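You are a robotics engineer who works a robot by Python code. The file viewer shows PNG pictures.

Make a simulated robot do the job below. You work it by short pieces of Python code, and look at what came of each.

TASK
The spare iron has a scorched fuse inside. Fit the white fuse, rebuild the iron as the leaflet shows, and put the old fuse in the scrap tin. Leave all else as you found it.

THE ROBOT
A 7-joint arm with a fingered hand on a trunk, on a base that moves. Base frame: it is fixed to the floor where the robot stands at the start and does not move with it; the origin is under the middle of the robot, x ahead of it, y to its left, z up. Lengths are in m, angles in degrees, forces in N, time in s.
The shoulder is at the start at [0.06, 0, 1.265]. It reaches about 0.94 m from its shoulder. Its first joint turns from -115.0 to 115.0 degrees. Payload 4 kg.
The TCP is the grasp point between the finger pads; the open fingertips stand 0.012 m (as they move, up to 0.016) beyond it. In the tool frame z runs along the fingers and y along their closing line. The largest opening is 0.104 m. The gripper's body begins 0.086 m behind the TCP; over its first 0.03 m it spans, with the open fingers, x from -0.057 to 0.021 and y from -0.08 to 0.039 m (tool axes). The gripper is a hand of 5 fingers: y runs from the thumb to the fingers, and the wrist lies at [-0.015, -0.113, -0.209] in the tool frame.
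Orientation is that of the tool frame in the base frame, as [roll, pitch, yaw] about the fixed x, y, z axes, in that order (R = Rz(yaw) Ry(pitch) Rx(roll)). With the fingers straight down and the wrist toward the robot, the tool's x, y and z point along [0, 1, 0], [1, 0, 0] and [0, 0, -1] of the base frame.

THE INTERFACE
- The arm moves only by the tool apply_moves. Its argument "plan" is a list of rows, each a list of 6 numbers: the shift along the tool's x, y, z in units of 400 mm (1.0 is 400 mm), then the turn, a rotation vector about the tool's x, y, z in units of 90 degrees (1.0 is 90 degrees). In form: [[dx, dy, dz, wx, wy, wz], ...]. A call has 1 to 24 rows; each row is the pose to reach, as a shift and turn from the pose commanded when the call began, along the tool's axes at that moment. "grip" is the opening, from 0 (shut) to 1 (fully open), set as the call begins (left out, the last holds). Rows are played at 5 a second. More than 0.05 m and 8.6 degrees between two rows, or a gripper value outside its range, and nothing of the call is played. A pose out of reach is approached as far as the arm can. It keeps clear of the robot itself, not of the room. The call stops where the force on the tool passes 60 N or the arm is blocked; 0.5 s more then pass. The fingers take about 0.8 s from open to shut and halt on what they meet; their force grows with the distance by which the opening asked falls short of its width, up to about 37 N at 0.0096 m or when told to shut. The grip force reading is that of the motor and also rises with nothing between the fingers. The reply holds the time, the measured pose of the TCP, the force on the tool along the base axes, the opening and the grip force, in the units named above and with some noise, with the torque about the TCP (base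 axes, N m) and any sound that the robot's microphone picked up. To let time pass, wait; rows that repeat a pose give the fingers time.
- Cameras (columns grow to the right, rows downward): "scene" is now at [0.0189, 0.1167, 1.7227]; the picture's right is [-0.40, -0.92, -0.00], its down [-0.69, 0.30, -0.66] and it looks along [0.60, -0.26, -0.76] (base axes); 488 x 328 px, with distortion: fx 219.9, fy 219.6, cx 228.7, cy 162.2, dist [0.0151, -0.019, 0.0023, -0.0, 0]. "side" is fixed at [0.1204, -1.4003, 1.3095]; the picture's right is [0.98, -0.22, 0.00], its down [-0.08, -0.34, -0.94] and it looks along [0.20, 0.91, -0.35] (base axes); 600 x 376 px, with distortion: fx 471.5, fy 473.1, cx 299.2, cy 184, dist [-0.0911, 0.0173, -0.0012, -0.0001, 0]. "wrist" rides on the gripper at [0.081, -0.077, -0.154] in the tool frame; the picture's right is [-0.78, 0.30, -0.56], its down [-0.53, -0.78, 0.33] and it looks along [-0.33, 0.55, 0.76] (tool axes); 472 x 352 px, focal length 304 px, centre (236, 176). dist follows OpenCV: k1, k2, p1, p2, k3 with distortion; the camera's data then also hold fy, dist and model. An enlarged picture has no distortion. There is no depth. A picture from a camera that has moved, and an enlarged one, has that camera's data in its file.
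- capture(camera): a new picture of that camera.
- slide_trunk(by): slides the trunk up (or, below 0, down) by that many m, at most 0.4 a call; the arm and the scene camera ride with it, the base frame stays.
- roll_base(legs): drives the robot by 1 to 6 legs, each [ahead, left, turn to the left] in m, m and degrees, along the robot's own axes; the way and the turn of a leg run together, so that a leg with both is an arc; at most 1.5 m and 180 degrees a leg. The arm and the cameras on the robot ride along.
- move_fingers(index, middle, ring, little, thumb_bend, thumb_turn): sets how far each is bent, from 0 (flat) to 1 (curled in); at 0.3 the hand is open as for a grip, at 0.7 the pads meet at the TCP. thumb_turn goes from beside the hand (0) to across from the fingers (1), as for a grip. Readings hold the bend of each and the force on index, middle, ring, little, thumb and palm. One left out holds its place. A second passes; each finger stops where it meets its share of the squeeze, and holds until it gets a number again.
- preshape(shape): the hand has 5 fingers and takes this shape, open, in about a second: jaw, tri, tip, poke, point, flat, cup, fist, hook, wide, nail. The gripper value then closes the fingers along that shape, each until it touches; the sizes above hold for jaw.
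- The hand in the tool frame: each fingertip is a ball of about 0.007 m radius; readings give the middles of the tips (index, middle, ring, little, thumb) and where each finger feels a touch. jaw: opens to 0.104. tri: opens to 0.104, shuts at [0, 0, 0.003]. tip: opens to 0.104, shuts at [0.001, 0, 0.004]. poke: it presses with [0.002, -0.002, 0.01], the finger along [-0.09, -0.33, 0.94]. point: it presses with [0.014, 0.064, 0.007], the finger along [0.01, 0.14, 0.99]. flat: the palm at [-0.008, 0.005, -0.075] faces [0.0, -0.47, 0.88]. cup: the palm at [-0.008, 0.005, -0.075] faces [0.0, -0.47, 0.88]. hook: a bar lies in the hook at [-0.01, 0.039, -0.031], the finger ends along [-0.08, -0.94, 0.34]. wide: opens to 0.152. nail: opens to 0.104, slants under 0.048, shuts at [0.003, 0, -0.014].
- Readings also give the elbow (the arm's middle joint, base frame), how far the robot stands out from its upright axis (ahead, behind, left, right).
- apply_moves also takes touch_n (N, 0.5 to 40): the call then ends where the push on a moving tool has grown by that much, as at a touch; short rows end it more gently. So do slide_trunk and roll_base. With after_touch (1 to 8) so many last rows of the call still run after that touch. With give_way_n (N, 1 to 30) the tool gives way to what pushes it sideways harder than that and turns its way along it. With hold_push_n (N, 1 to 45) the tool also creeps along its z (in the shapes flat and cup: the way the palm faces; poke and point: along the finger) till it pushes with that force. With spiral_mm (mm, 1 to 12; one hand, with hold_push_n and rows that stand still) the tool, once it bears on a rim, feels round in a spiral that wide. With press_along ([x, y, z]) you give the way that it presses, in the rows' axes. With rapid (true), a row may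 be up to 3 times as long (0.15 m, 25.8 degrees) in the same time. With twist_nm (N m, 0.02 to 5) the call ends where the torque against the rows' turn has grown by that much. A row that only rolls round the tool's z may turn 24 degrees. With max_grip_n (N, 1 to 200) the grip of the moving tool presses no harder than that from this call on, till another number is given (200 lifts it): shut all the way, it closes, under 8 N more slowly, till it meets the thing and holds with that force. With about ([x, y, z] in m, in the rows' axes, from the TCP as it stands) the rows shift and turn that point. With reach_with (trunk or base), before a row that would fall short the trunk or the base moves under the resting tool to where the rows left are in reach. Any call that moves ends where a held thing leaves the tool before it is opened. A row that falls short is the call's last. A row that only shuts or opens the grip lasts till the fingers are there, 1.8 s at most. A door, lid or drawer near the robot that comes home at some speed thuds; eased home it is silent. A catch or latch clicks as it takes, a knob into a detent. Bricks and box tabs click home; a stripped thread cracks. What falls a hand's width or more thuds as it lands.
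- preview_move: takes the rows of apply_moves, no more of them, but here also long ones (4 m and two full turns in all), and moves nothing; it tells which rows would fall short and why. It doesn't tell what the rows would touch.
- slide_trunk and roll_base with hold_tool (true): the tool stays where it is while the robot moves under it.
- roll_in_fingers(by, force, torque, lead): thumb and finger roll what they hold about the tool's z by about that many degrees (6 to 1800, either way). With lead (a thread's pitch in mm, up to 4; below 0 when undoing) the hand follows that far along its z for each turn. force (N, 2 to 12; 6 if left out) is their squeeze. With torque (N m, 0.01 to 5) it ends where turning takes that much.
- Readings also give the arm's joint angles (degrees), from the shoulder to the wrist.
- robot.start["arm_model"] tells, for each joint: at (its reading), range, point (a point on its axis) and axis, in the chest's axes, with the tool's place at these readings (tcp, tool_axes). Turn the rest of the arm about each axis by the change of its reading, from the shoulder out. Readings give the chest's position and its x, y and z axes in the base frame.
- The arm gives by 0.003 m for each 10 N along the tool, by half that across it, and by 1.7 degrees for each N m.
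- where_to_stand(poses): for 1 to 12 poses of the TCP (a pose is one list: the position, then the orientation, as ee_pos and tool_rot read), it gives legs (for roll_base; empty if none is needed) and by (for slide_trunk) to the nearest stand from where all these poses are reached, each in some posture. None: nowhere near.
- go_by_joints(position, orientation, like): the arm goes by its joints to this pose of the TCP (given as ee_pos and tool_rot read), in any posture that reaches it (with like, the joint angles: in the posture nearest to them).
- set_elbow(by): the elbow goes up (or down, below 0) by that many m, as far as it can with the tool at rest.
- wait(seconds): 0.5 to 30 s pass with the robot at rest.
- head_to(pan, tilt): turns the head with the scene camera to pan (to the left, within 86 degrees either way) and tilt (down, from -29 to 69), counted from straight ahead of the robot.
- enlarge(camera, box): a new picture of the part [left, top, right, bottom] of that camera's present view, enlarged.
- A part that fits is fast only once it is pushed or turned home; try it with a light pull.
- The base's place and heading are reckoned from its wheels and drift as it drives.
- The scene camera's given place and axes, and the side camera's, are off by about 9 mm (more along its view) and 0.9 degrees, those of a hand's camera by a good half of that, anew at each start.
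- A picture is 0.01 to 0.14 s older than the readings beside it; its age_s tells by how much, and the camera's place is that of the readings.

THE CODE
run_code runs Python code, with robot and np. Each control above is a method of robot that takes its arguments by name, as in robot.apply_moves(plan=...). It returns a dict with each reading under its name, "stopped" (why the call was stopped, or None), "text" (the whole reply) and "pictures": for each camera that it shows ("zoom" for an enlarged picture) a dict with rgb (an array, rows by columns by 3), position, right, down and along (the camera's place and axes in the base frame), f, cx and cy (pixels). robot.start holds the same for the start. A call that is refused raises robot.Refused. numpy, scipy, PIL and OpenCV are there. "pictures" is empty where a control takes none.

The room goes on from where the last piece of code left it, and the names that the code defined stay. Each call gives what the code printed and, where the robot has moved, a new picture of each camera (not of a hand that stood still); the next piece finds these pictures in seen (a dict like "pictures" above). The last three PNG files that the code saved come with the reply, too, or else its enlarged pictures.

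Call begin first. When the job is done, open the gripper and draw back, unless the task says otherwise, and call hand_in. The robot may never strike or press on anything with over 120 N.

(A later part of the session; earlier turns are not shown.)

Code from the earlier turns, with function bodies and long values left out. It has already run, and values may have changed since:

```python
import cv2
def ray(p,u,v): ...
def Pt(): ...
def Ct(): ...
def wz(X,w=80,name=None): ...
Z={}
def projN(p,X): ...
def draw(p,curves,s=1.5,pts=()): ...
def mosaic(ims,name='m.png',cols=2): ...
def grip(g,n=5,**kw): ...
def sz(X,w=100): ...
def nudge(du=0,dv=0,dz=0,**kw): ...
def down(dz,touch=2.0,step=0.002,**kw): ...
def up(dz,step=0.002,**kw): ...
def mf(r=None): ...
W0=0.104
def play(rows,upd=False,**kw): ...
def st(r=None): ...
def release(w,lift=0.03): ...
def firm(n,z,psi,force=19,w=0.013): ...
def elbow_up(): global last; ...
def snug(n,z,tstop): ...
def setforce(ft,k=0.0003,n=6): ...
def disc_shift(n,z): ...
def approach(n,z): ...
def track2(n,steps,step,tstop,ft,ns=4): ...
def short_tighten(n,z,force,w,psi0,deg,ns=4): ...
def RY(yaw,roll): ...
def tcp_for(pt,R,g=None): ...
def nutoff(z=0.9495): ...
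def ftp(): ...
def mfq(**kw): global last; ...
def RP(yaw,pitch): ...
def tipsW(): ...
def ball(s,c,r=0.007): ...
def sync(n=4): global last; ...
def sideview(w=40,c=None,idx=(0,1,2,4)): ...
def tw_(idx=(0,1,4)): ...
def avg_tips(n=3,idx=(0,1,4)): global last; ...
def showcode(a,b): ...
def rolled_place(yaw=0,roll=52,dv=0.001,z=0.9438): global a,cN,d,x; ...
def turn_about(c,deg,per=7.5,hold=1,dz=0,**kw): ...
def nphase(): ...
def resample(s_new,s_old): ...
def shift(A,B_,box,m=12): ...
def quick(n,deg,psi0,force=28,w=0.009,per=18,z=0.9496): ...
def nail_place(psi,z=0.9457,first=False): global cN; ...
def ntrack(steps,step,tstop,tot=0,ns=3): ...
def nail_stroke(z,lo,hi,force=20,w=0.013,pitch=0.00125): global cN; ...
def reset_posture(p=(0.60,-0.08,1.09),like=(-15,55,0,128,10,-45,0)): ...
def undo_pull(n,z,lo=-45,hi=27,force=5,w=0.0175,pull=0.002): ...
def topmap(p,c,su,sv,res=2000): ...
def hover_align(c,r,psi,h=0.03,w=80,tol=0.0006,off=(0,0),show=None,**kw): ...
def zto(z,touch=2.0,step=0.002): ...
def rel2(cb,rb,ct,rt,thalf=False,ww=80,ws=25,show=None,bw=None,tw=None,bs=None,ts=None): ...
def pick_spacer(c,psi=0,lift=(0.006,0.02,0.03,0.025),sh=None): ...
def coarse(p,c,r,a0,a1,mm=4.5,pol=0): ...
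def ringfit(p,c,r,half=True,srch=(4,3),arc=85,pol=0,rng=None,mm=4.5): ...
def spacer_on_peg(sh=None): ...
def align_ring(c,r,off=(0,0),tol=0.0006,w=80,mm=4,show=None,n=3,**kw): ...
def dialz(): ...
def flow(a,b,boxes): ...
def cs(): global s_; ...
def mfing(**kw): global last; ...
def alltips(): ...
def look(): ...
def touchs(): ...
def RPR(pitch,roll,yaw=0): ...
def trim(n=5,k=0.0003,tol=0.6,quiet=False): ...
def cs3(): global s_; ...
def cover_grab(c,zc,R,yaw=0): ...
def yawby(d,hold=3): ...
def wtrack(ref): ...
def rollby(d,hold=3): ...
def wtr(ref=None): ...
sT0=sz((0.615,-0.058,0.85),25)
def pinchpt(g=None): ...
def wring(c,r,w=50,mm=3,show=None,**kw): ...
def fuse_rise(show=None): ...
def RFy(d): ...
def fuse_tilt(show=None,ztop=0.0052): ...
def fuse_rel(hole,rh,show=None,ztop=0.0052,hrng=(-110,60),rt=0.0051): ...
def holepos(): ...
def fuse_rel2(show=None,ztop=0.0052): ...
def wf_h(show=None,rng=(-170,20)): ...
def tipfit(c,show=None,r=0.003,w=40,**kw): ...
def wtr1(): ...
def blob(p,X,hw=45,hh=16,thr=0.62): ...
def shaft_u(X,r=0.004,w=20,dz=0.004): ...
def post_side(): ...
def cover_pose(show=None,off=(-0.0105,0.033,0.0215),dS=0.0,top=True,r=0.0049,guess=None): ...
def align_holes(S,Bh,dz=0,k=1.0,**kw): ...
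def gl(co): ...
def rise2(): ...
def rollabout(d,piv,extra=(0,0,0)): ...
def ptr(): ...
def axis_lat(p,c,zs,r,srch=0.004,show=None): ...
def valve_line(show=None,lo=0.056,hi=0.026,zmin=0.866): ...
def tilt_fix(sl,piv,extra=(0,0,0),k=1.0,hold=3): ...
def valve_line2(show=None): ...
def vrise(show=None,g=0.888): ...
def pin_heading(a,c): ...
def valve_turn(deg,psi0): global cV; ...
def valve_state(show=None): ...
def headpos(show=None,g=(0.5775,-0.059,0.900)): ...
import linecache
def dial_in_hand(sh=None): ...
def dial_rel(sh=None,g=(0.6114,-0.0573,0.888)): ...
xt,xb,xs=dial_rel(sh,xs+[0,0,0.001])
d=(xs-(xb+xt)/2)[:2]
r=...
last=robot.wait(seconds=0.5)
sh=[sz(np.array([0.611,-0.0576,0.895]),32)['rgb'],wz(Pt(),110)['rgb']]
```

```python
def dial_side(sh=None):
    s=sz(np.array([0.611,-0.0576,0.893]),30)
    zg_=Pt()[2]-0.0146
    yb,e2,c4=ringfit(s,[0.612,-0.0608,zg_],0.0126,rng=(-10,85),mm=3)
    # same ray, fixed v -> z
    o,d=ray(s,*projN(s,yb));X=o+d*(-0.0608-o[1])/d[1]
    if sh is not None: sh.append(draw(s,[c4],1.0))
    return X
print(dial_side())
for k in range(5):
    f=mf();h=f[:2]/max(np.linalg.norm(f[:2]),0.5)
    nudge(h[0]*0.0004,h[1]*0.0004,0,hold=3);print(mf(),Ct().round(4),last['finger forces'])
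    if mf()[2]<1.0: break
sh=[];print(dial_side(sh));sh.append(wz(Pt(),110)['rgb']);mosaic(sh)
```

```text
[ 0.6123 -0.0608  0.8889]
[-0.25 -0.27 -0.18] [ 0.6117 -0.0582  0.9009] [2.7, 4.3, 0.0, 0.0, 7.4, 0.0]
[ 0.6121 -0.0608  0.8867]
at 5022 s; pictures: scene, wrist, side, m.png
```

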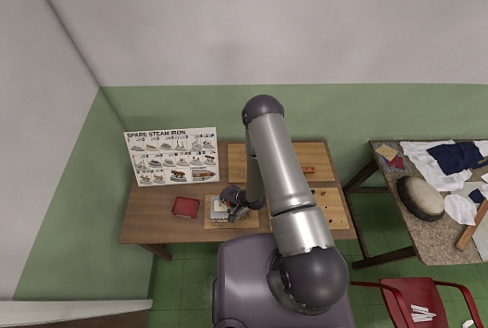

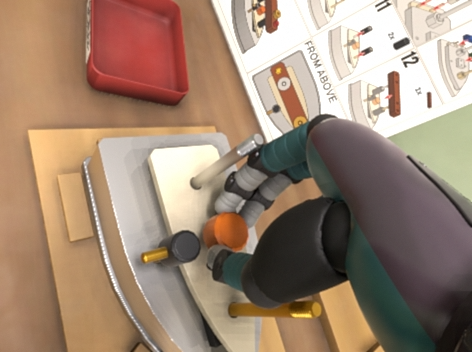

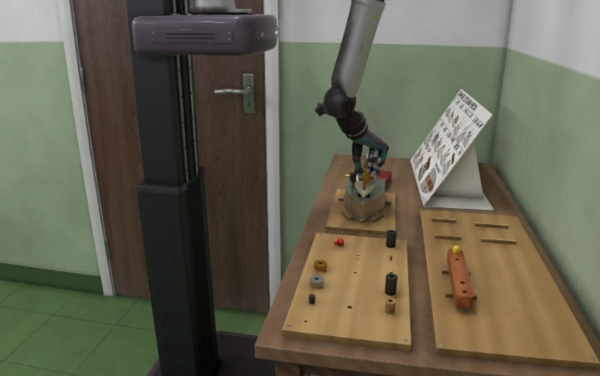

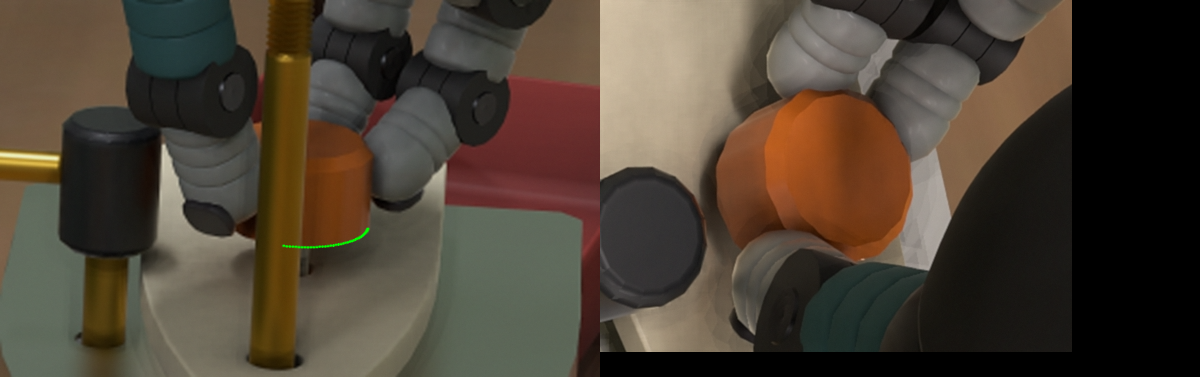

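```python
s0=Z['dial_home'][1]
yb,e2,c4=ringfit(s0,[0.612,-0.0608,0.877],0.0126,rng=(-10,85),mm=3);o,d=ray(s0,*projN(s0,yb));homeX=o+d*(-0.0608-o[1])/d[1];print('home',homeX)
nudge(0,0,-0.001,hold=3);print(mf())
grip(0.0125/W0,n=5,max_grip_n=13);trim()
for k in range(14):
    f=mf()
    r=nudge(np.clip(f[0]*0.00025,-0.0004,0.0004) if abs(f[0])>0.5 else 0,np.clip(f[1]*0.00025,-0.0004,0.0004) if abs(f[1])>0.5 else 0,-0.001,hold=3)
    print(mf(),Ct().round(4),last['finger forces'],dial_side()[2])
    if r.get('heard') or mf()[2]>10.5 or Ct()[2]<0.888: break
sh=[];print(dial_side(sh));sh.append(wz(Pt(),110)['rgb']);mosaic(sh)
```

```text
home [ 0.6144 -0.0608  0.8776]
[-1.45 -0.45  0.25]
HEARD pop
  trim [-0.11 -0.41 -0.16] [5.5, 7.2, 0.2, 0.0, 11.2, 0.0] [0.64, 0.63, 1.0]
[ 0.07  0.19 -0.18] [ 0.6115 -0.0583  0.8989] [6.2, 7.1, 0.0, 0.0, 11.5, 0.1] 0.884644701510378
[ 0.11  0.   -0.29] [ 0.6115 -0.0583  0.8979] [6.3, 7.1, 0.0, 0.0, 11.6, 0.1] 0.8842280437357413
[ 0.31  0.13 -0.42] [ 0.6115 -0.0583  0.8969] [5.8, 7.2, 0.1, 0.1, 11.3, 0.0] 0.8835360244312113
[-0.26  0.33 -0.33] [ 0.6115 -0.0583  0.8959] [5.9, 7.1, 0.0, 0.0, 11.3, 0.1] 0.8826091143063832
[-0.41  0.2  -0.07] [ 0.6115 -0.0583  0.8949] [5.8, 7.1, 0.1, 0.0, 11.4, 0.0] 0.8818469436609195
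[0.23 0.08 0.13] [ 0.6115 -0.0583  0.8939] [5.3, 7.0, 0.0, 0.0, 11.1, 0.0] 0.8779252315197336
[-0.13 -0.03 -0.21] [ 0.6115 -0.0583  0.8929] [5.5, 6.9, 0.1, 0.1, 11.2, 0.1] 0.877917465069221
[-0.07 -0.2   1.48] [ 0.6115 -0.0583  0.8919] [5.6, 7.2, 0.1, 0.0, 11.3, 0.1] 0.8783176164548288
HEARD snap
[ 0.58 -0.17  4.2 ] [ 0.6115 -0.0583  0.8909] [5.5, 7.7, 0.0, 0.1, 11.7, 0.0] 0.8783096071140782
[ 0.6118 -0.0608  0.8783]
at 5033 s; pictures: scene, wrist, side, m.png
```

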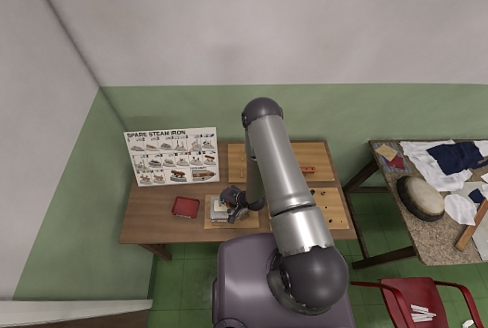

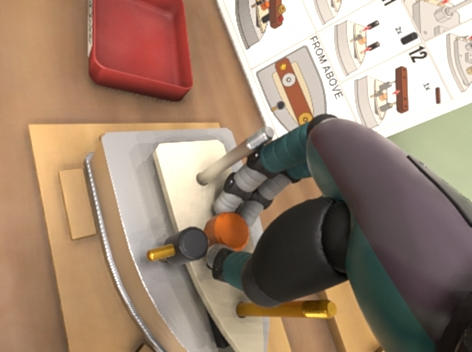

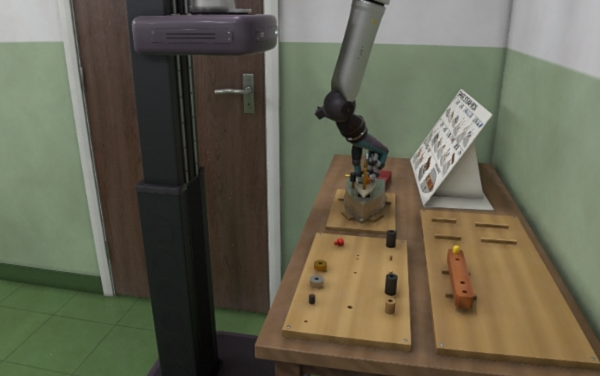

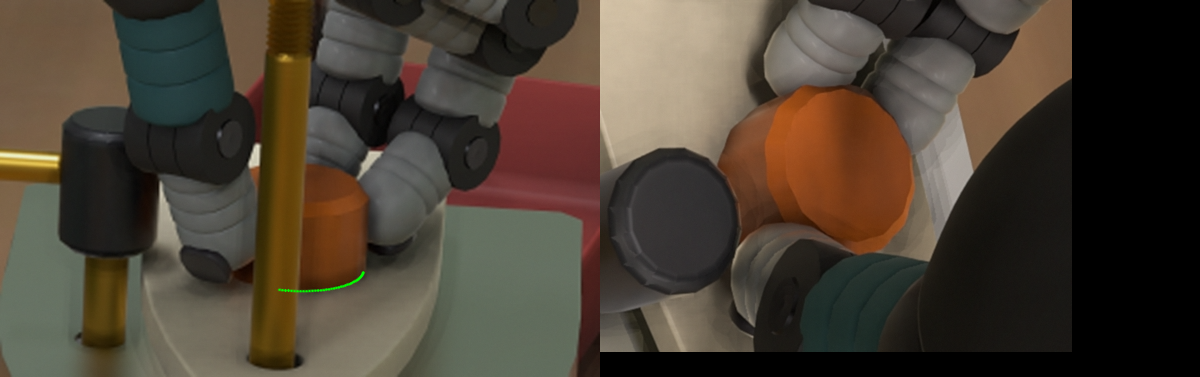

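```python
for k in range(6):
    f=mf()
    r=nudge(np.clip(f[0]*0.0002,-0.0003,0.0003) if abs(f[0])>0.5 else 0,np.clip(f[1]*0.0002,-0.0003,0.0003) if abs(f[1])>0.5 else 0,-0.0006,hold=3)
    print(mf(),Ct().round(4),last['finger forces'],dial_side(),r.get('heard'))
    if mf()[2]>11: break
print(alltips(),touchs())
sh=[];print(dial_side(sh));sh.append(wz(Pt(),110)['rgb']);mosaic(sh)
```

```text
[ 0.2  -0.14  4.67] [ 0.6116 -0.0583  0.8903] [5.6, 7.5, 0.1, 0.1, 11.9, 0.0] [ 0.6117 -0.0608  0.8783] None
[-0.4   0.34  5.72] [ 0.6116 -0.0583  0.8897] [5.6, 7.6, 0.1, 0.0, 12.3, 0.1] [ 0.6118 -0.0608  0.8783] None
[-0.29 -0.13  7.07] [ 0.6116 -0.0583  0.8891] [5.6, 7.7, 0.1, 0.0, 12.3, 0.1] [ 0.6118 -0.0608  0.8783] None
[-0.41 -0.24  7.5 ] [ 0.6116 -0.0583  0.8885] [5.5, 7.3, 0.0, 0.0, 12.4, 0.0] [ 0.6118 -0.0608  0.8783] None
[-0.61  1.32  9.5 ] [ 0.6116 -0.0583  0.8879] [5.8, 7.0, 0.0, 0.0, 11.9, 0.0] [ 0.6118 -0.0608  0.8782] None
[-0.85  0.4  10.61] [ 0.6115 -0.058   0.8873] [5.6, 7.1, 0.1, 0.1, 12.5, 0.0] [ 0.6119 -0.0608  0.8783] None
[[8.8, 15.1, 3.0], [-9.3, 14.8, 3.8], [-24.8, -4.3, -64.4], [-37.2, -5.6, -70.8], [-0.4, -16.8, 2.5]] ['touch: [[0.007, 0.0099, 0.0031], [-0.0076, 0.011, 0.0043], -, -, [-0.0011, -0.0122, 0.0026]]']
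[ 0.6118 -0.0608  0.8782]
at 5038 s; pictures: scene, wrist, side, m.png
```

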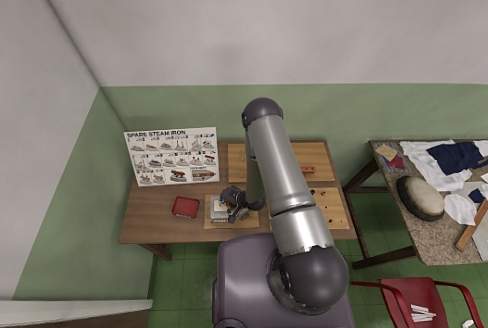

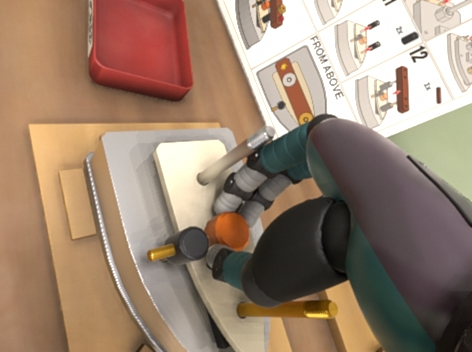

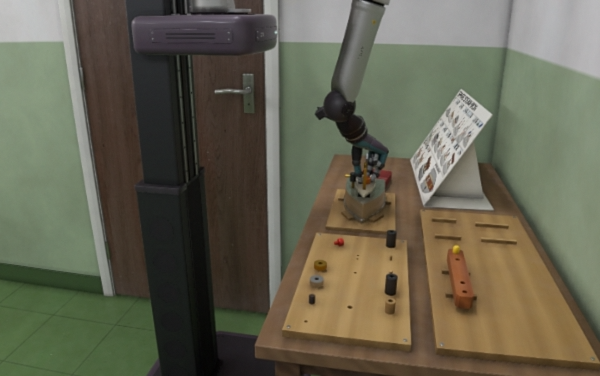

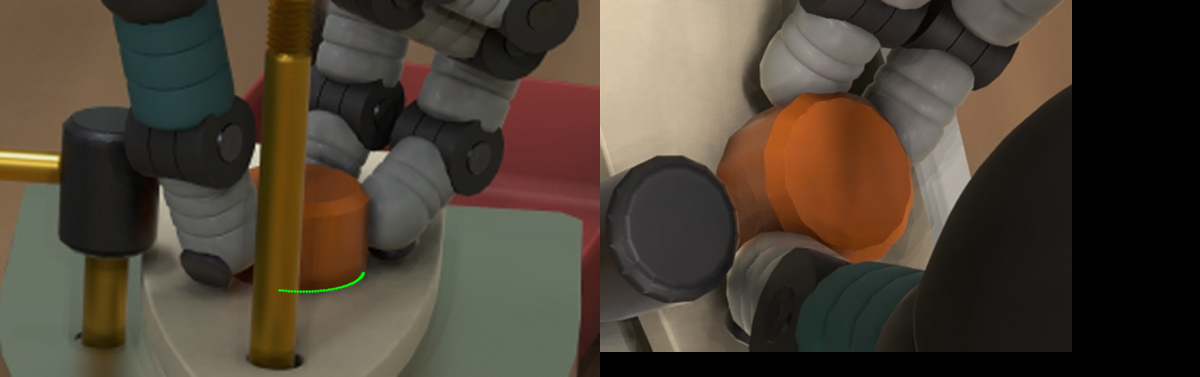

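```python
def fm(t=1.5):
    global last
    last=robot.wait(seconds=t)
    if last.get('heard'): print('HEARD',last['heard'])
    return mf()
for k in range(16):
    f=fm(1.0)
    print(f,Ct().round(4),last['finger forces'],dial_side()[2].round(4))
    if f[2]<-1.2 or Ct()[2]>0.8945: break
    dz=0.0008 if f[2]>4 else (0.0004 if f[2]>1.5 else 0.0002)
    r=nudge(np.clip(f[0]*0.0002,-0.0003,0.0003) if abs(f[0])>0.4 else 0,np.clip(f[1]*0.0002,-0.0003,0.0003) if abs(f[1])>0.4 else 0,dz,hold=2)
    if r.get('heard'): break
sh=[];print(dial_side(sh));sh.append(wz(Pt(),110)['rgb']);mosaic(sh)
```

```text
[-0.88  0.43 10.44] [ 0.6115 -0.058   0.8873] [5.6, 7.2, 0.0, 0.1, 12.5, 0.0] 0.8783
[-1.15  0.2   9.98] [ 0.6114 -0.0579  0.8881] [5.9, 7.5, 0.1, 0.0, 13.3, 0.0] 0.8783
[-0.46 -0.37  8.18] [ 0.6111 -0.0579  0.8889] [5.8, 7.6, 0.0, 0.0, 13.1, 0.1] 0.8782
[-0.27  0.05  5.5 ] [ 0.611  -0.0579  0.8897] [5.9, 7.4, 0.0, 0.1, 12.8, 0.0] 0.8783
[-0.06  0.01  2.94] [ 0.611  -0.0579  0.8905] [5.6, 7.2, 0.1, 0.0, 12.0, 0.0] 0.8783
[-0.11 -0.06  2.66] [ 0.611  -0.0579  0.8909] [5.1, 7.0, 0.1, 0.0, 12.0, 0.1] 0.8782
[ 0.16 -0.13  2.86] [ 0.611  -0.0579  0.8913] [5.2, 6.7, 0.1, 0.1, 11.9, 0.0] 0.8782
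[0.18 0.34 0.79] [ 0.611  -0.0579  0.8917] [5.0, 4.8, 0.1, 0.0, 8.0, 0.1] 0.8783
[ 0.57 -0.17 -0.48] [ 0.611  -0.0579  0.8919] [4.7, 5.3, 0.0, 0.1, 8.3, 0.0] 0.8779
[ 0.1  -0.09 -0.56] [ 0.6111 -0.0579  0.8921] [3.7, 5.7, 0.0, 0.1, 8.5, 0.0] 0.8779
[-0.02 -0.3  -0.26] [ 0.6111 -0.0579  0.8923] [3.6, 5.6, 0.0, 0.0, 8.5, 0.0] 0.878
[ 0.15  0.06 -0.37] [ 0.6111 -0.0579  0.8925] [2.8, 5.2, 0.0, 0.0, 7.7, 0.0] 0.878
[-0.35  0.05 -0.28] [ 0.6111 -0.0579  0.8927] [4.0, 6.5, 0.1, 0.1, 10.3, 0.2] 0.8781
[-0.05 -0.29 -0.2 ] [ 0.6111 -0.0579  0.8929] [5.0, 6.4, 0.1, 0.0, 10.1, 0.0] 0.8779
[ 0.23  0.1  -0.05] [ 0.6111 -0.0579  0.8931] [4.9, 6.5, 0.0, 0.0, 10.0, 0.0] 0.8779
[ 0.09  0.19 -0.47] [ 0.6111 -0.0579  0.8933] [4.6, 6.9, 0.0, 0.1, 10.4, 0.0] 0.8779
[ 0.6123 -0.0608  0.8779]
at 5066 s; pictures: scene, wrist, side, m.png
```

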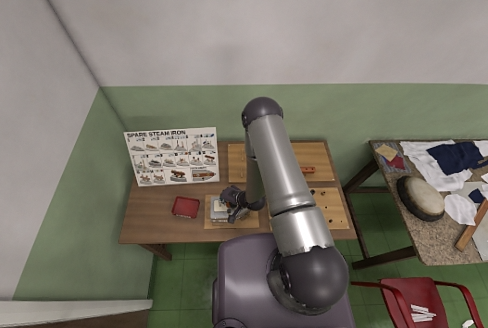

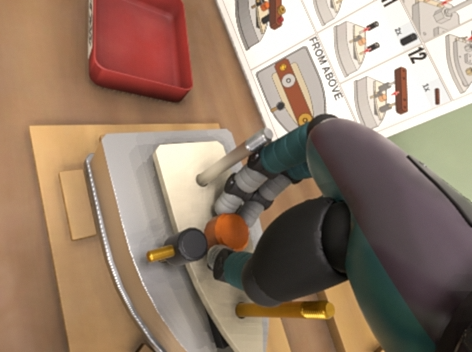

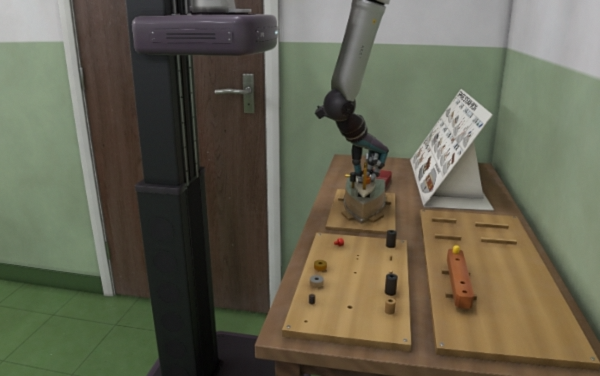

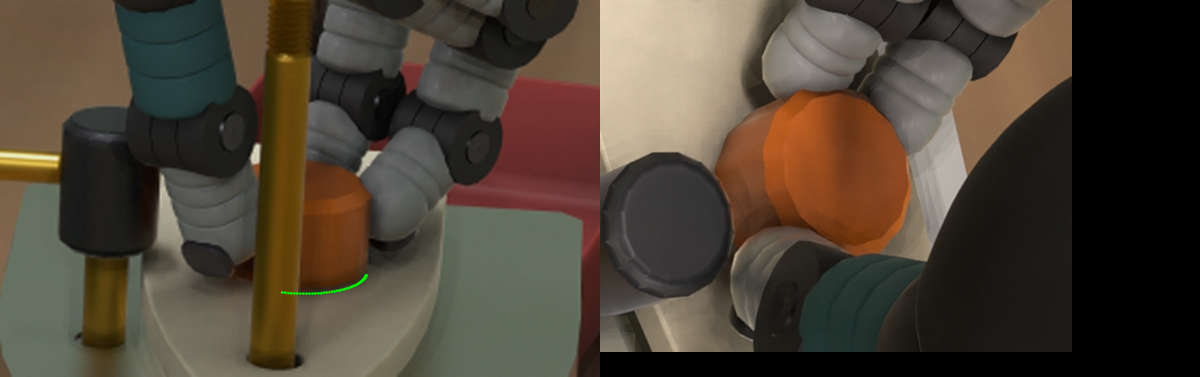

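```python
sh=[]
for k in range(8):
    f=mf()
    r=nudge(np.clip(f[0]*0.0002,-0.0003,0.0003) if abs(f[0])>0.4 else 0,np.clip(f[1]*0.0002,-0.0003,0.0003) if abs(f[1])>0.4 else 0,0.0005 if k<4 else 0.0008,hold=2)
    f=fm(1.0)
    print(f,Ct().round(4),last['finger forces'],dial_side(sh if k in(1,4) else None)[2].round(4))
    if f[2]<-1.3 or r.get('heard'): break
print(dial_side(sh));sh.append(wz(Pt(),110)['rgb']);mosaic(sh)
```

```text
[-0.08  0.17 -0.25] [ 0.6111 -0.0579  0.894 ] [5.0, 6.6, 0.0, 0.0, 10.5, 0.0] 0.8784
[-0.3   0.02 -0.61] [ 0.6111 -0.0579  0.8945] [5.2, 6.5, 0.0, 0.1, 10.3, 0.1] 0.8803
[-0.14 -0.04 -0.65] [ 0.6111 -0.0579  0.895 ] [4.9, 6.5, 0.1, 0.0, 10.3, 0.0] 0.8803
[-0.5   0.34 -3.4 ] [ 0.6111 -0.0579  0.8955] [4.9, 7.7, 0.1, 0.0, 11.4, 0.0] 0.8805
[ 0.6116 -0.0608  0.8805]
at 5073 s; pictures: scene, wrist, side, m.png
```

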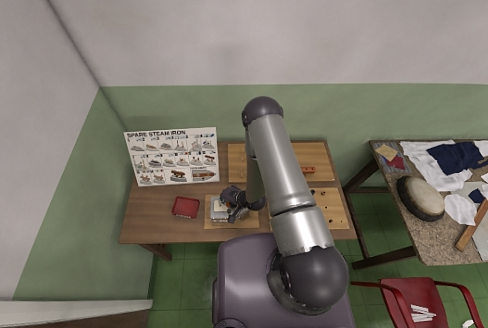

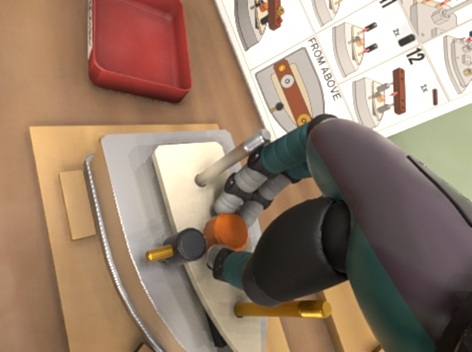

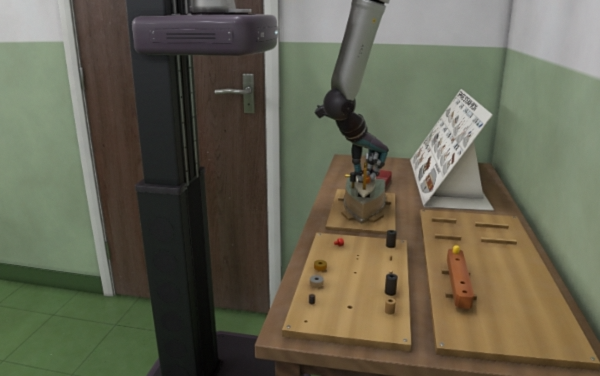

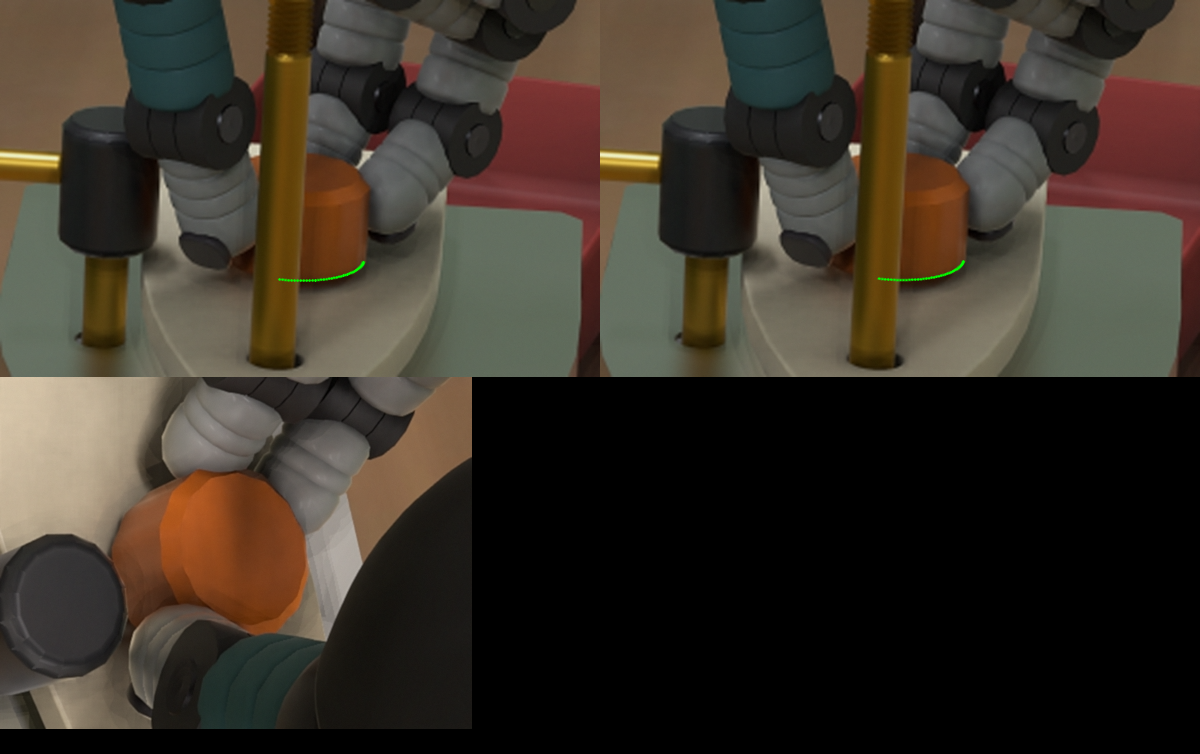

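```python
nudge(0,0,-0.0008,hold=3);print(mf())
idx=[int(k[4:]) for k in linecache.cache if k.startswith('code') and k[4:].isdigit() and ("inside0" in ''.join(linecache.cache[k][2]) or "inside1" in ''.join(linecache.cache[k][2]))]
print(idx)
ims=[]
for k in ['inside0','inside0_s','inside1']:
    d=Z[k];ims+=[x['rgb'] for x in (d if isinstance(d,(tuple,list)) else [d])]
mosaic(ims,'m.png',cols=3)
showcode(idx[0],idx[0]+14)
```

```text
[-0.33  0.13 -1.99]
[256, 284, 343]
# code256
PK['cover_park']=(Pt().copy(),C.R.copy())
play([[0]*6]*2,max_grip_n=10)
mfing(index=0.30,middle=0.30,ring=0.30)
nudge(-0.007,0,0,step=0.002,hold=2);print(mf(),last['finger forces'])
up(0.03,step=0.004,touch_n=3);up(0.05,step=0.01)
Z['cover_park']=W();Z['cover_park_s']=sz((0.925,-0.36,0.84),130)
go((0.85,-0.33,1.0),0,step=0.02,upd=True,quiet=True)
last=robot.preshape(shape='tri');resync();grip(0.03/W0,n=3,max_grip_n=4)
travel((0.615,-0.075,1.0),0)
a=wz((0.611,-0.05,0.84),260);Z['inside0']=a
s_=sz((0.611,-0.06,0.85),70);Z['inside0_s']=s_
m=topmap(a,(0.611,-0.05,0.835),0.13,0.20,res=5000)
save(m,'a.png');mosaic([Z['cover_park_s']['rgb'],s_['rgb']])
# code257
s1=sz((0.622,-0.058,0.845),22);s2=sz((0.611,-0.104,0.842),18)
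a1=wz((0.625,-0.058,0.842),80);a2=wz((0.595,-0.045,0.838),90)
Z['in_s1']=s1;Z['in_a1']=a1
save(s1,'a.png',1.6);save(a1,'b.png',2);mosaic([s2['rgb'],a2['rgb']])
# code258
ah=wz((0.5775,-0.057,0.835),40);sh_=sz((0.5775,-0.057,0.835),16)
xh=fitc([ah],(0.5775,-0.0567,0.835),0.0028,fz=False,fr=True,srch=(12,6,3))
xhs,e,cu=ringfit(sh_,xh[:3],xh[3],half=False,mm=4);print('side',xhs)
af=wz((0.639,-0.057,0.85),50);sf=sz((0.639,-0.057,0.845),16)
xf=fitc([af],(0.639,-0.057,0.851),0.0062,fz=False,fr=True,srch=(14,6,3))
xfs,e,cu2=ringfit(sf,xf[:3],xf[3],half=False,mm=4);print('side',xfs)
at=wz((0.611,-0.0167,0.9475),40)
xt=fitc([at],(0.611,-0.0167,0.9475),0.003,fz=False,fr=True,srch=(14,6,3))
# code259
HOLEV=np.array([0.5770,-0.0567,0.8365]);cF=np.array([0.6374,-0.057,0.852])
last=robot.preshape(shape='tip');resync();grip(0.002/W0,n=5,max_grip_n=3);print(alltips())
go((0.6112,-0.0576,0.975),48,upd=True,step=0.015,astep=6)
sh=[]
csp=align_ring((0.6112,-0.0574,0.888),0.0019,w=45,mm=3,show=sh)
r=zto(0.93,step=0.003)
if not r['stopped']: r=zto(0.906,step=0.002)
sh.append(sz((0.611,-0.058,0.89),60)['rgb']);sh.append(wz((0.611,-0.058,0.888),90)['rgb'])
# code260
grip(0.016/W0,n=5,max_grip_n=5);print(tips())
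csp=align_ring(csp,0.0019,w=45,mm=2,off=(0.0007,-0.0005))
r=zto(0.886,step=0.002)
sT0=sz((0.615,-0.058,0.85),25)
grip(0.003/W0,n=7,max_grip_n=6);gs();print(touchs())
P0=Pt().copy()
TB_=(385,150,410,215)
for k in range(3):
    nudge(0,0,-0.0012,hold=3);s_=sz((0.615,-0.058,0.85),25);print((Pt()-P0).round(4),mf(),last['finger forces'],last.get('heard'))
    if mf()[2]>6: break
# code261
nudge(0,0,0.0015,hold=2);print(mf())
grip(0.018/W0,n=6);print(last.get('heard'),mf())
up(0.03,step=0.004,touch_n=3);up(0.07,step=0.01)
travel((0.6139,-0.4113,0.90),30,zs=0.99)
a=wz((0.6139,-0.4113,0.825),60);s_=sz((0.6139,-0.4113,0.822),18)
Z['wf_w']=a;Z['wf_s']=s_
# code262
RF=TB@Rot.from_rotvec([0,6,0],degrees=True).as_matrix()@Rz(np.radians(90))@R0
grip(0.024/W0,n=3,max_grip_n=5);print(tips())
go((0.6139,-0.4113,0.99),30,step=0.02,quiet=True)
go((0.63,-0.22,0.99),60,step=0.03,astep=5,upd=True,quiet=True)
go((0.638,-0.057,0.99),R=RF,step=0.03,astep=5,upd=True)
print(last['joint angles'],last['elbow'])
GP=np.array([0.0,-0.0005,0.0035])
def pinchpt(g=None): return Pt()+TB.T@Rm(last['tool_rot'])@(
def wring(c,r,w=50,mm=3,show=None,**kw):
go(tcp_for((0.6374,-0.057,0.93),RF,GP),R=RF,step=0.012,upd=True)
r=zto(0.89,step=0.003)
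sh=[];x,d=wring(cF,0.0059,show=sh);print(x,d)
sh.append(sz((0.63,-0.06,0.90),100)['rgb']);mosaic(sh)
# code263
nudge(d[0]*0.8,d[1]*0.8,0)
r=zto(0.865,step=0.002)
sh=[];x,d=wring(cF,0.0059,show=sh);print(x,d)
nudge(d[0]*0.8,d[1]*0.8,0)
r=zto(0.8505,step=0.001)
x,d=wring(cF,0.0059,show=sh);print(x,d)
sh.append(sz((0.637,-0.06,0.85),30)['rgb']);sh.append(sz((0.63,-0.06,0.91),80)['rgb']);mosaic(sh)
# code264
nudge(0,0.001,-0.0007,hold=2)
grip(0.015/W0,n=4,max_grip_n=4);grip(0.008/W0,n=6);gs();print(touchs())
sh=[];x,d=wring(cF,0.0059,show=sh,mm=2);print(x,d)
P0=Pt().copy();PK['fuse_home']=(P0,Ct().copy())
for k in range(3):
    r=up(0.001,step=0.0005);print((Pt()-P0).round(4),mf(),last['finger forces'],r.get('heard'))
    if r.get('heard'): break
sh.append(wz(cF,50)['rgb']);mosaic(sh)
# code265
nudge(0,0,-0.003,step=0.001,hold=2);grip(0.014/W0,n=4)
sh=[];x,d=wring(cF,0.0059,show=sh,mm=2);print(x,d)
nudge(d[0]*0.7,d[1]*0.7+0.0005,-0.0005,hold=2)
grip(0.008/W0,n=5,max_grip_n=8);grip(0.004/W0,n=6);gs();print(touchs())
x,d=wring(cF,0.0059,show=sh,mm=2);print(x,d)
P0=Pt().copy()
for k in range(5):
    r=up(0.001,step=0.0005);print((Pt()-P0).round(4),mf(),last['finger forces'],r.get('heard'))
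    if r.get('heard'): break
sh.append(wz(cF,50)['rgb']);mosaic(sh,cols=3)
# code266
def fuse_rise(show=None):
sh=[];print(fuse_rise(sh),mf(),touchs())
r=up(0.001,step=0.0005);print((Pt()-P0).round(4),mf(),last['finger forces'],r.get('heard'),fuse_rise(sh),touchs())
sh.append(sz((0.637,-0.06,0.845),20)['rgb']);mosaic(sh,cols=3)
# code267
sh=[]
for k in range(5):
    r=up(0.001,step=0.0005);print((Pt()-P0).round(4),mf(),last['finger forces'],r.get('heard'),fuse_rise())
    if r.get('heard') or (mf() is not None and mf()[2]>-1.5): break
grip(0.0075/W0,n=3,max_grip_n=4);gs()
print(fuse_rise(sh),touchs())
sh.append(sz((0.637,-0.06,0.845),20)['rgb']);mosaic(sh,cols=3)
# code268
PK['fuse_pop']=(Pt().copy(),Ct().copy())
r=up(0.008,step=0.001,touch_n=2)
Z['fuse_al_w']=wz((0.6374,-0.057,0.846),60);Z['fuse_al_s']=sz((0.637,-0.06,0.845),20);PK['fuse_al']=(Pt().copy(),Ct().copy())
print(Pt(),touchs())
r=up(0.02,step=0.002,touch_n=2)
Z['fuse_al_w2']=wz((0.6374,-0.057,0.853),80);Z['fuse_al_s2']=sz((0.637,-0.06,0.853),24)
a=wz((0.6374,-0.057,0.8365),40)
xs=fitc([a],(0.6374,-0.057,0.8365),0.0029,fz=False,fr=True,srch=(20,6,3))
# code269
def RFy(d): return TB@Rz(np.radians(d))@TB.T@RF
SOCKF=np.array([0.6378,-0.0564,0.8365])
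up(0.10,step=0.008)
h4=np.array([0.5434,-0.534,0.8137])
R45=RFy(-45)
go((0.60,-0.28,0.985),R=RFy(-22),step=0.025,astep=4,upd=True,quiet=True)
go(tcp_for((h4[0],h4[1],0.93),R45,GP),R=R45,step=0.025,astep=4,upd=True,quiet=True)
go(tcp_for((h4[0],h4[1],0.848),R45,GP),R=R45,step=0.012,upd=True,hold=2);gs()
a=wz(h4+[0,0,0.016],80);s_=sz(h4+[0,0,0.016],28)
at 5074 s; pictures: scene, wrist, side, m.png
```

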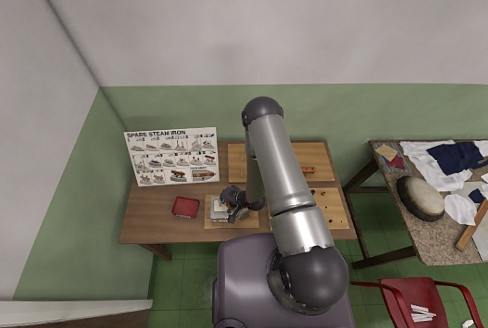

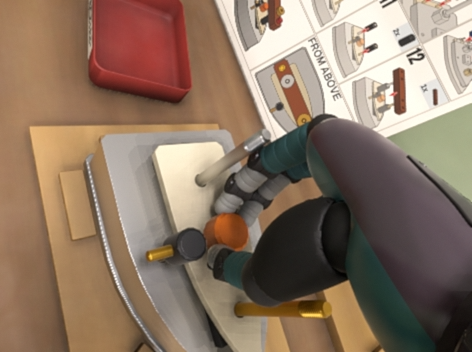

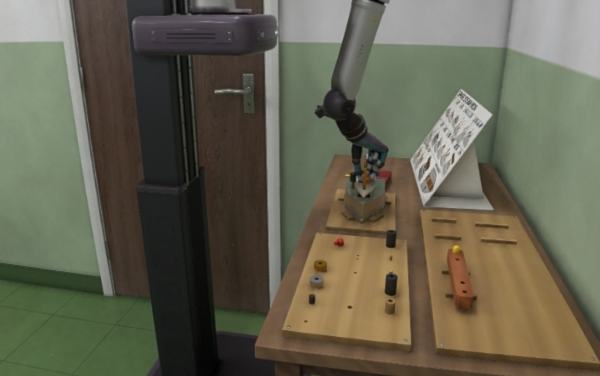

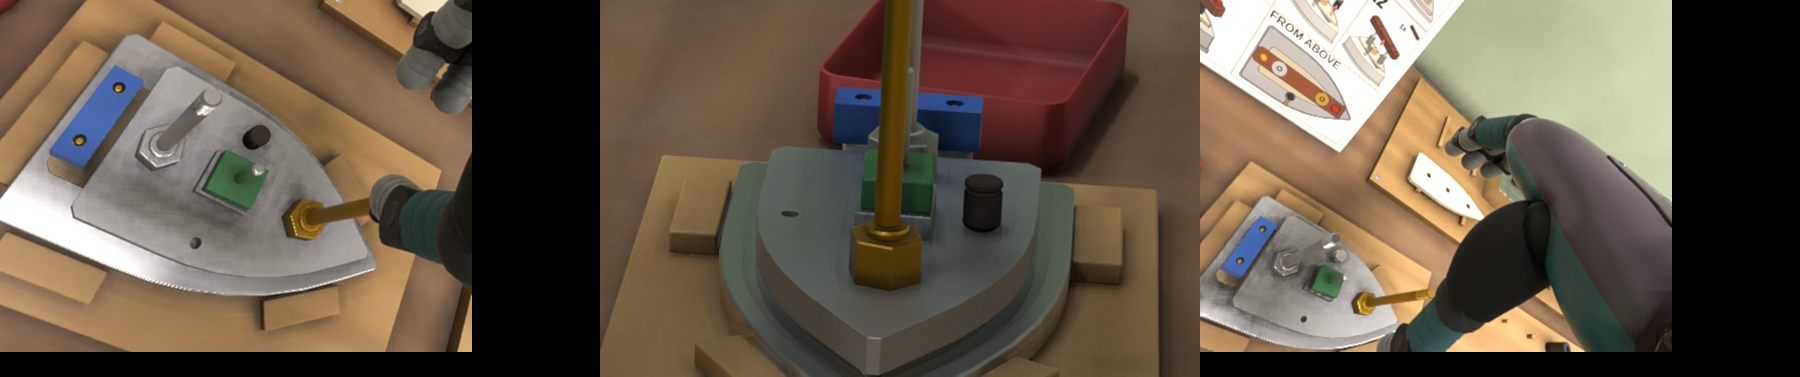

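```python
sh=[]
for k in range(14):
    f=mf()
    r=nudge(np.clip(f[0]*0.0002,-0.0003,0.0003) if abs(f[0])>0.35 else 0,np.clip(f[1]*0.0002,-0.0003,0.0003) if abs(f[1])>0.35 else 0,-0.0004,hold=2)
    h=r.get('heard');f=fm(1.0)
    print(f,Ct().round(4),last['finger forces'],dial_side().round(4),h)
    if f[2]>5 or h or Ct()[2]<0.8895: break
print(dial_side(sh));sh.append(wz(Pt(),110)['rgb']);mosaic(sh)
```

```text
[ 0.29  0.22 -0.42] [ 0.6111 -0.0579  0.8943] [5.1, 8.0, 0.1, 0.0, 11.3, 0.0] [ 0.6121 -0.0608  0.8784] None
[ 0.18  0.31 -0.57] [ 0.6111 -0.0579  0.8939] [5.3, 7.9, 0.0, 0.0, 11.3, 0.0] [ 0.6122 -0.0608  0.8784] None
[ 0.22  0.25 -0.18] [ 0.6111 -0.0579  0.8935] [4.5, 7.7, 0.1, 0.0, 11.1, 0.0] [ 0.6117 -0.0608  0.8779] None
[-0.01 -0.03 -0.48] [ 0.6111 -0.0579  0.8931] [4.6, 7.7, 0.0, 0.0, 11.1, 0.0] [ 0.6117 -0.0608  0.8776] None
[-0.16 -0.01 -0.52] [ 0.6111 -0.0579  0.8927] [4.6, 7.7, 0.0, 0.1, 11.1, 0.0] [ 0.6118 -0.0608  0.8776] None
[-0.12  0.12 -0.42] [ 0.6111 -0.0579  0.8923] [4.6, 7.7, 0.1, 0.0, 11.1, 0.0] [ 0.6118 -0.0608  0.8776] None
[-0.2  -0.84  1.23] [ 0.6111 -0.0579  0.8919] [4.6, 7.8, 0.1, 0.0, 11.6, 0.1] [ 0.6119 -0.0608  0.8778] None
[-0.17 -0.29  0.83] [ 0.6111 -0.0581  0.8915] [5.4, 7.6, 0.0, 0.0, 11.6, 0.0] [ 0.6114 -0.0608  0.8783] None
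[ 0.05 -0.17  1.76] [ 0.6111 -0.0581  0.8911] [4.9, 7.9, 0.0, 0.0, 12.1, 0.0] [ 0.6124 -0.0608  0.8785] None
[-0.21 -0.21  3.81] [ 0.6111 -0.0581  0.8907] [4.8, 6.9, 0.1, 0.0, 11.3, 0.0] [ 0.6114 -0.0608  0.8784] None
[-0.13 -0.24  3.92] [ 0.6111 -0.0581  0.8903] [4.7, 6.9, 0.1, 0.1, 11.4, 0.0] [ 0.6114 -0.0608  0.8784] None
[-0.83  0.02  5.78] [ 0.6111 -0.0581  0.8899] [6.0, 7.2, 0.0, 0.1, 12.3, 0.0] [ 0.6114 -0.0608  0.8784] None
[ 0.6114 -0.0608  0.8784]
at 5095 s; pictures: scene, wrist, side, m.png
```

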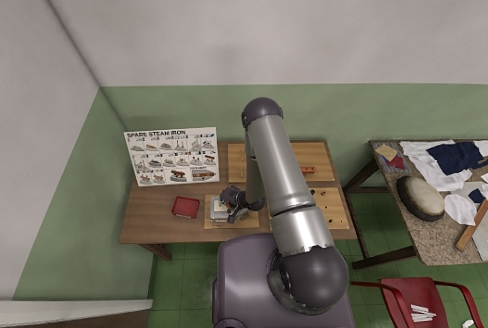

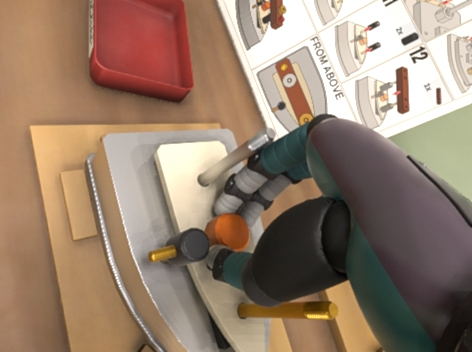

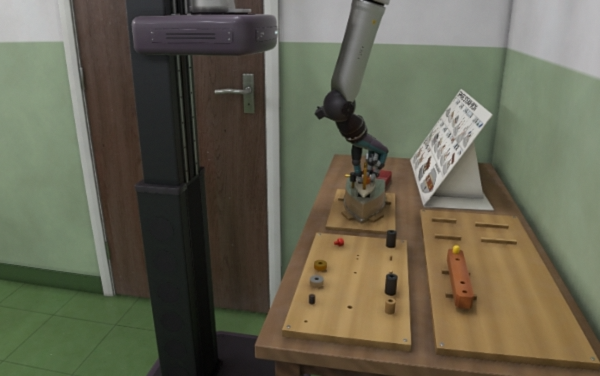

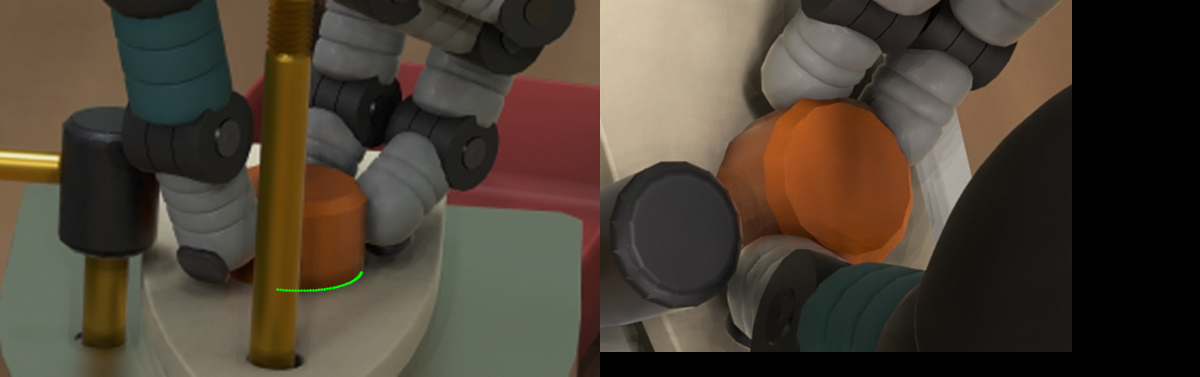

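```python
nudge(0,0,0.0017,hold=3);print(fm(1.0))
play([[0]*6]*4,max_grip_n=5);print(mf(),last['finger forces'])
play([[0]*6]*4,max_grip_n=1.5);print(mf(),last['finger forces'])
grip(0.033/W0,n=6);print(mf(),last['finger forces'],touchs())
r=up(0.02,step=0.002,touch_n=2);r=up(0.063,step=0.005,touch_n=2);st()
dc=np.array([0.6116,-0.0576,0.8931])
a=wz(dc,80);s_=sz(dc,30)
mosaic([Z['dial_home'][0]['rgb'],Z['dial_home'][1]['rgb'],a['rgb'],s_['rgb']])
Z['dial_now1']=(a,s_)
```

```text
[-0.64 -0.05  2.91]
[-0.07 -0.07  2.58] [2.0, 3.9, 0.1, 0.0, 4.8, 0.1]
[ 0.34 -0.01  2.53] [0.4, 2.0, 0.1, 0.0, 1.6, 0.0]
[0.1  0.04 0.56] [0.0, 0.0, 0.1, 0.1, 0.0, 0.0] []
t 5108.2  | P [ 0.6109 -0.057   0.9739] rv [-0.2 -0.1 48.1] F [ 0.8 -0.2 -0.4] w 0.0319 ff [0.1, 0.1, 0.0, 0.0, 0.0, 0.1] []
at 5108 s; pictures: scene, wrist, side, m.png
```

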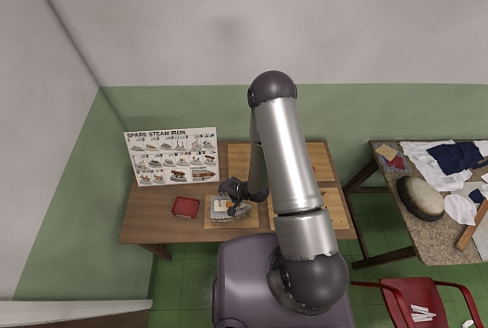

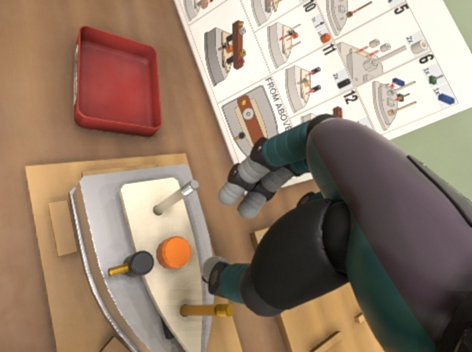

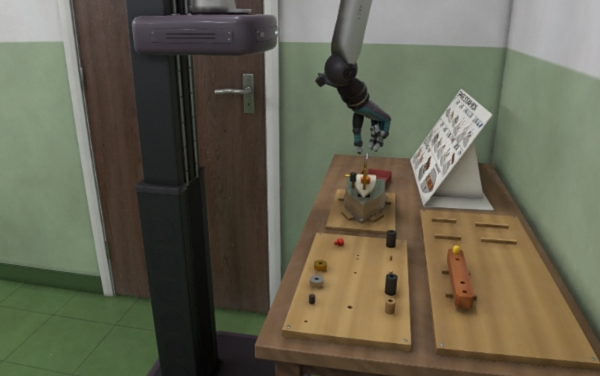

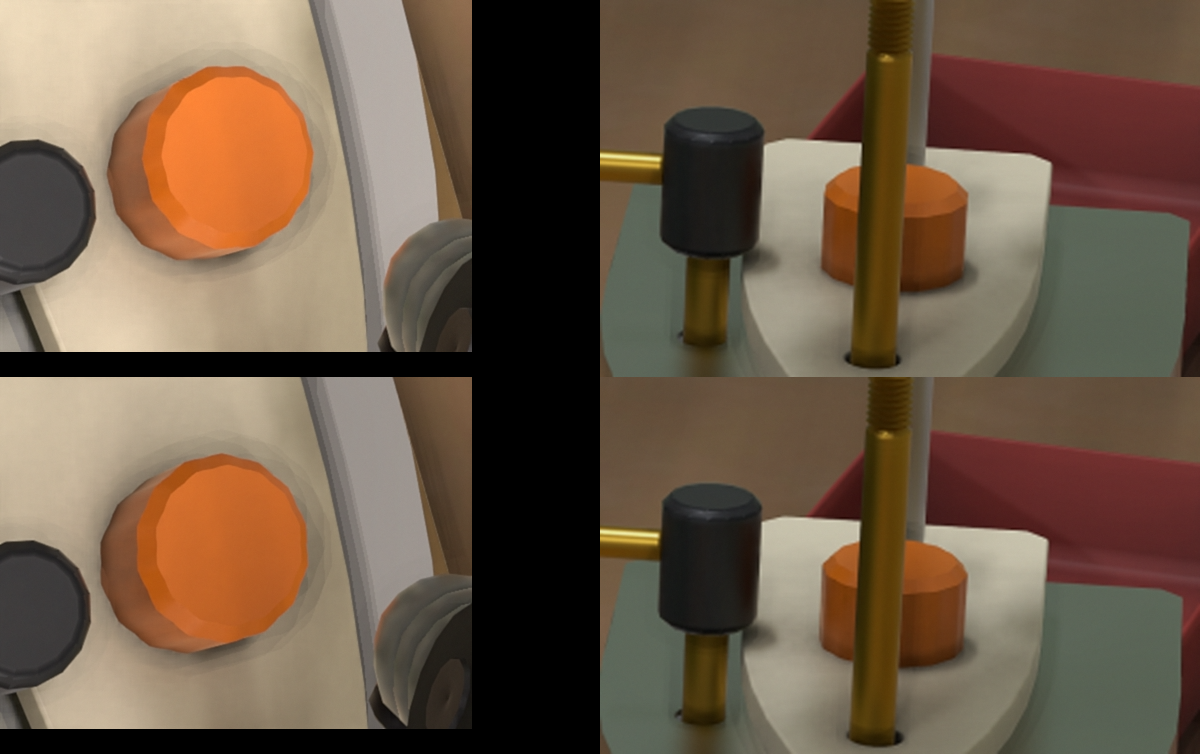

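```python
ims=[Z['in_s1']['rgb'],Z['in_a1']['rgb']]
try: ims.append(sT0['rgb'])
except Exception as e: print(e)
for k in ['fuse_al_s','fuse_al_s2']: ims.append(Z[k]['rgb'])
ims.append(Z['fuse_al_w2']['rgb'])
mosaic(ims,cols=3)
```

```text
at 5108 s; pictures: m.png
```

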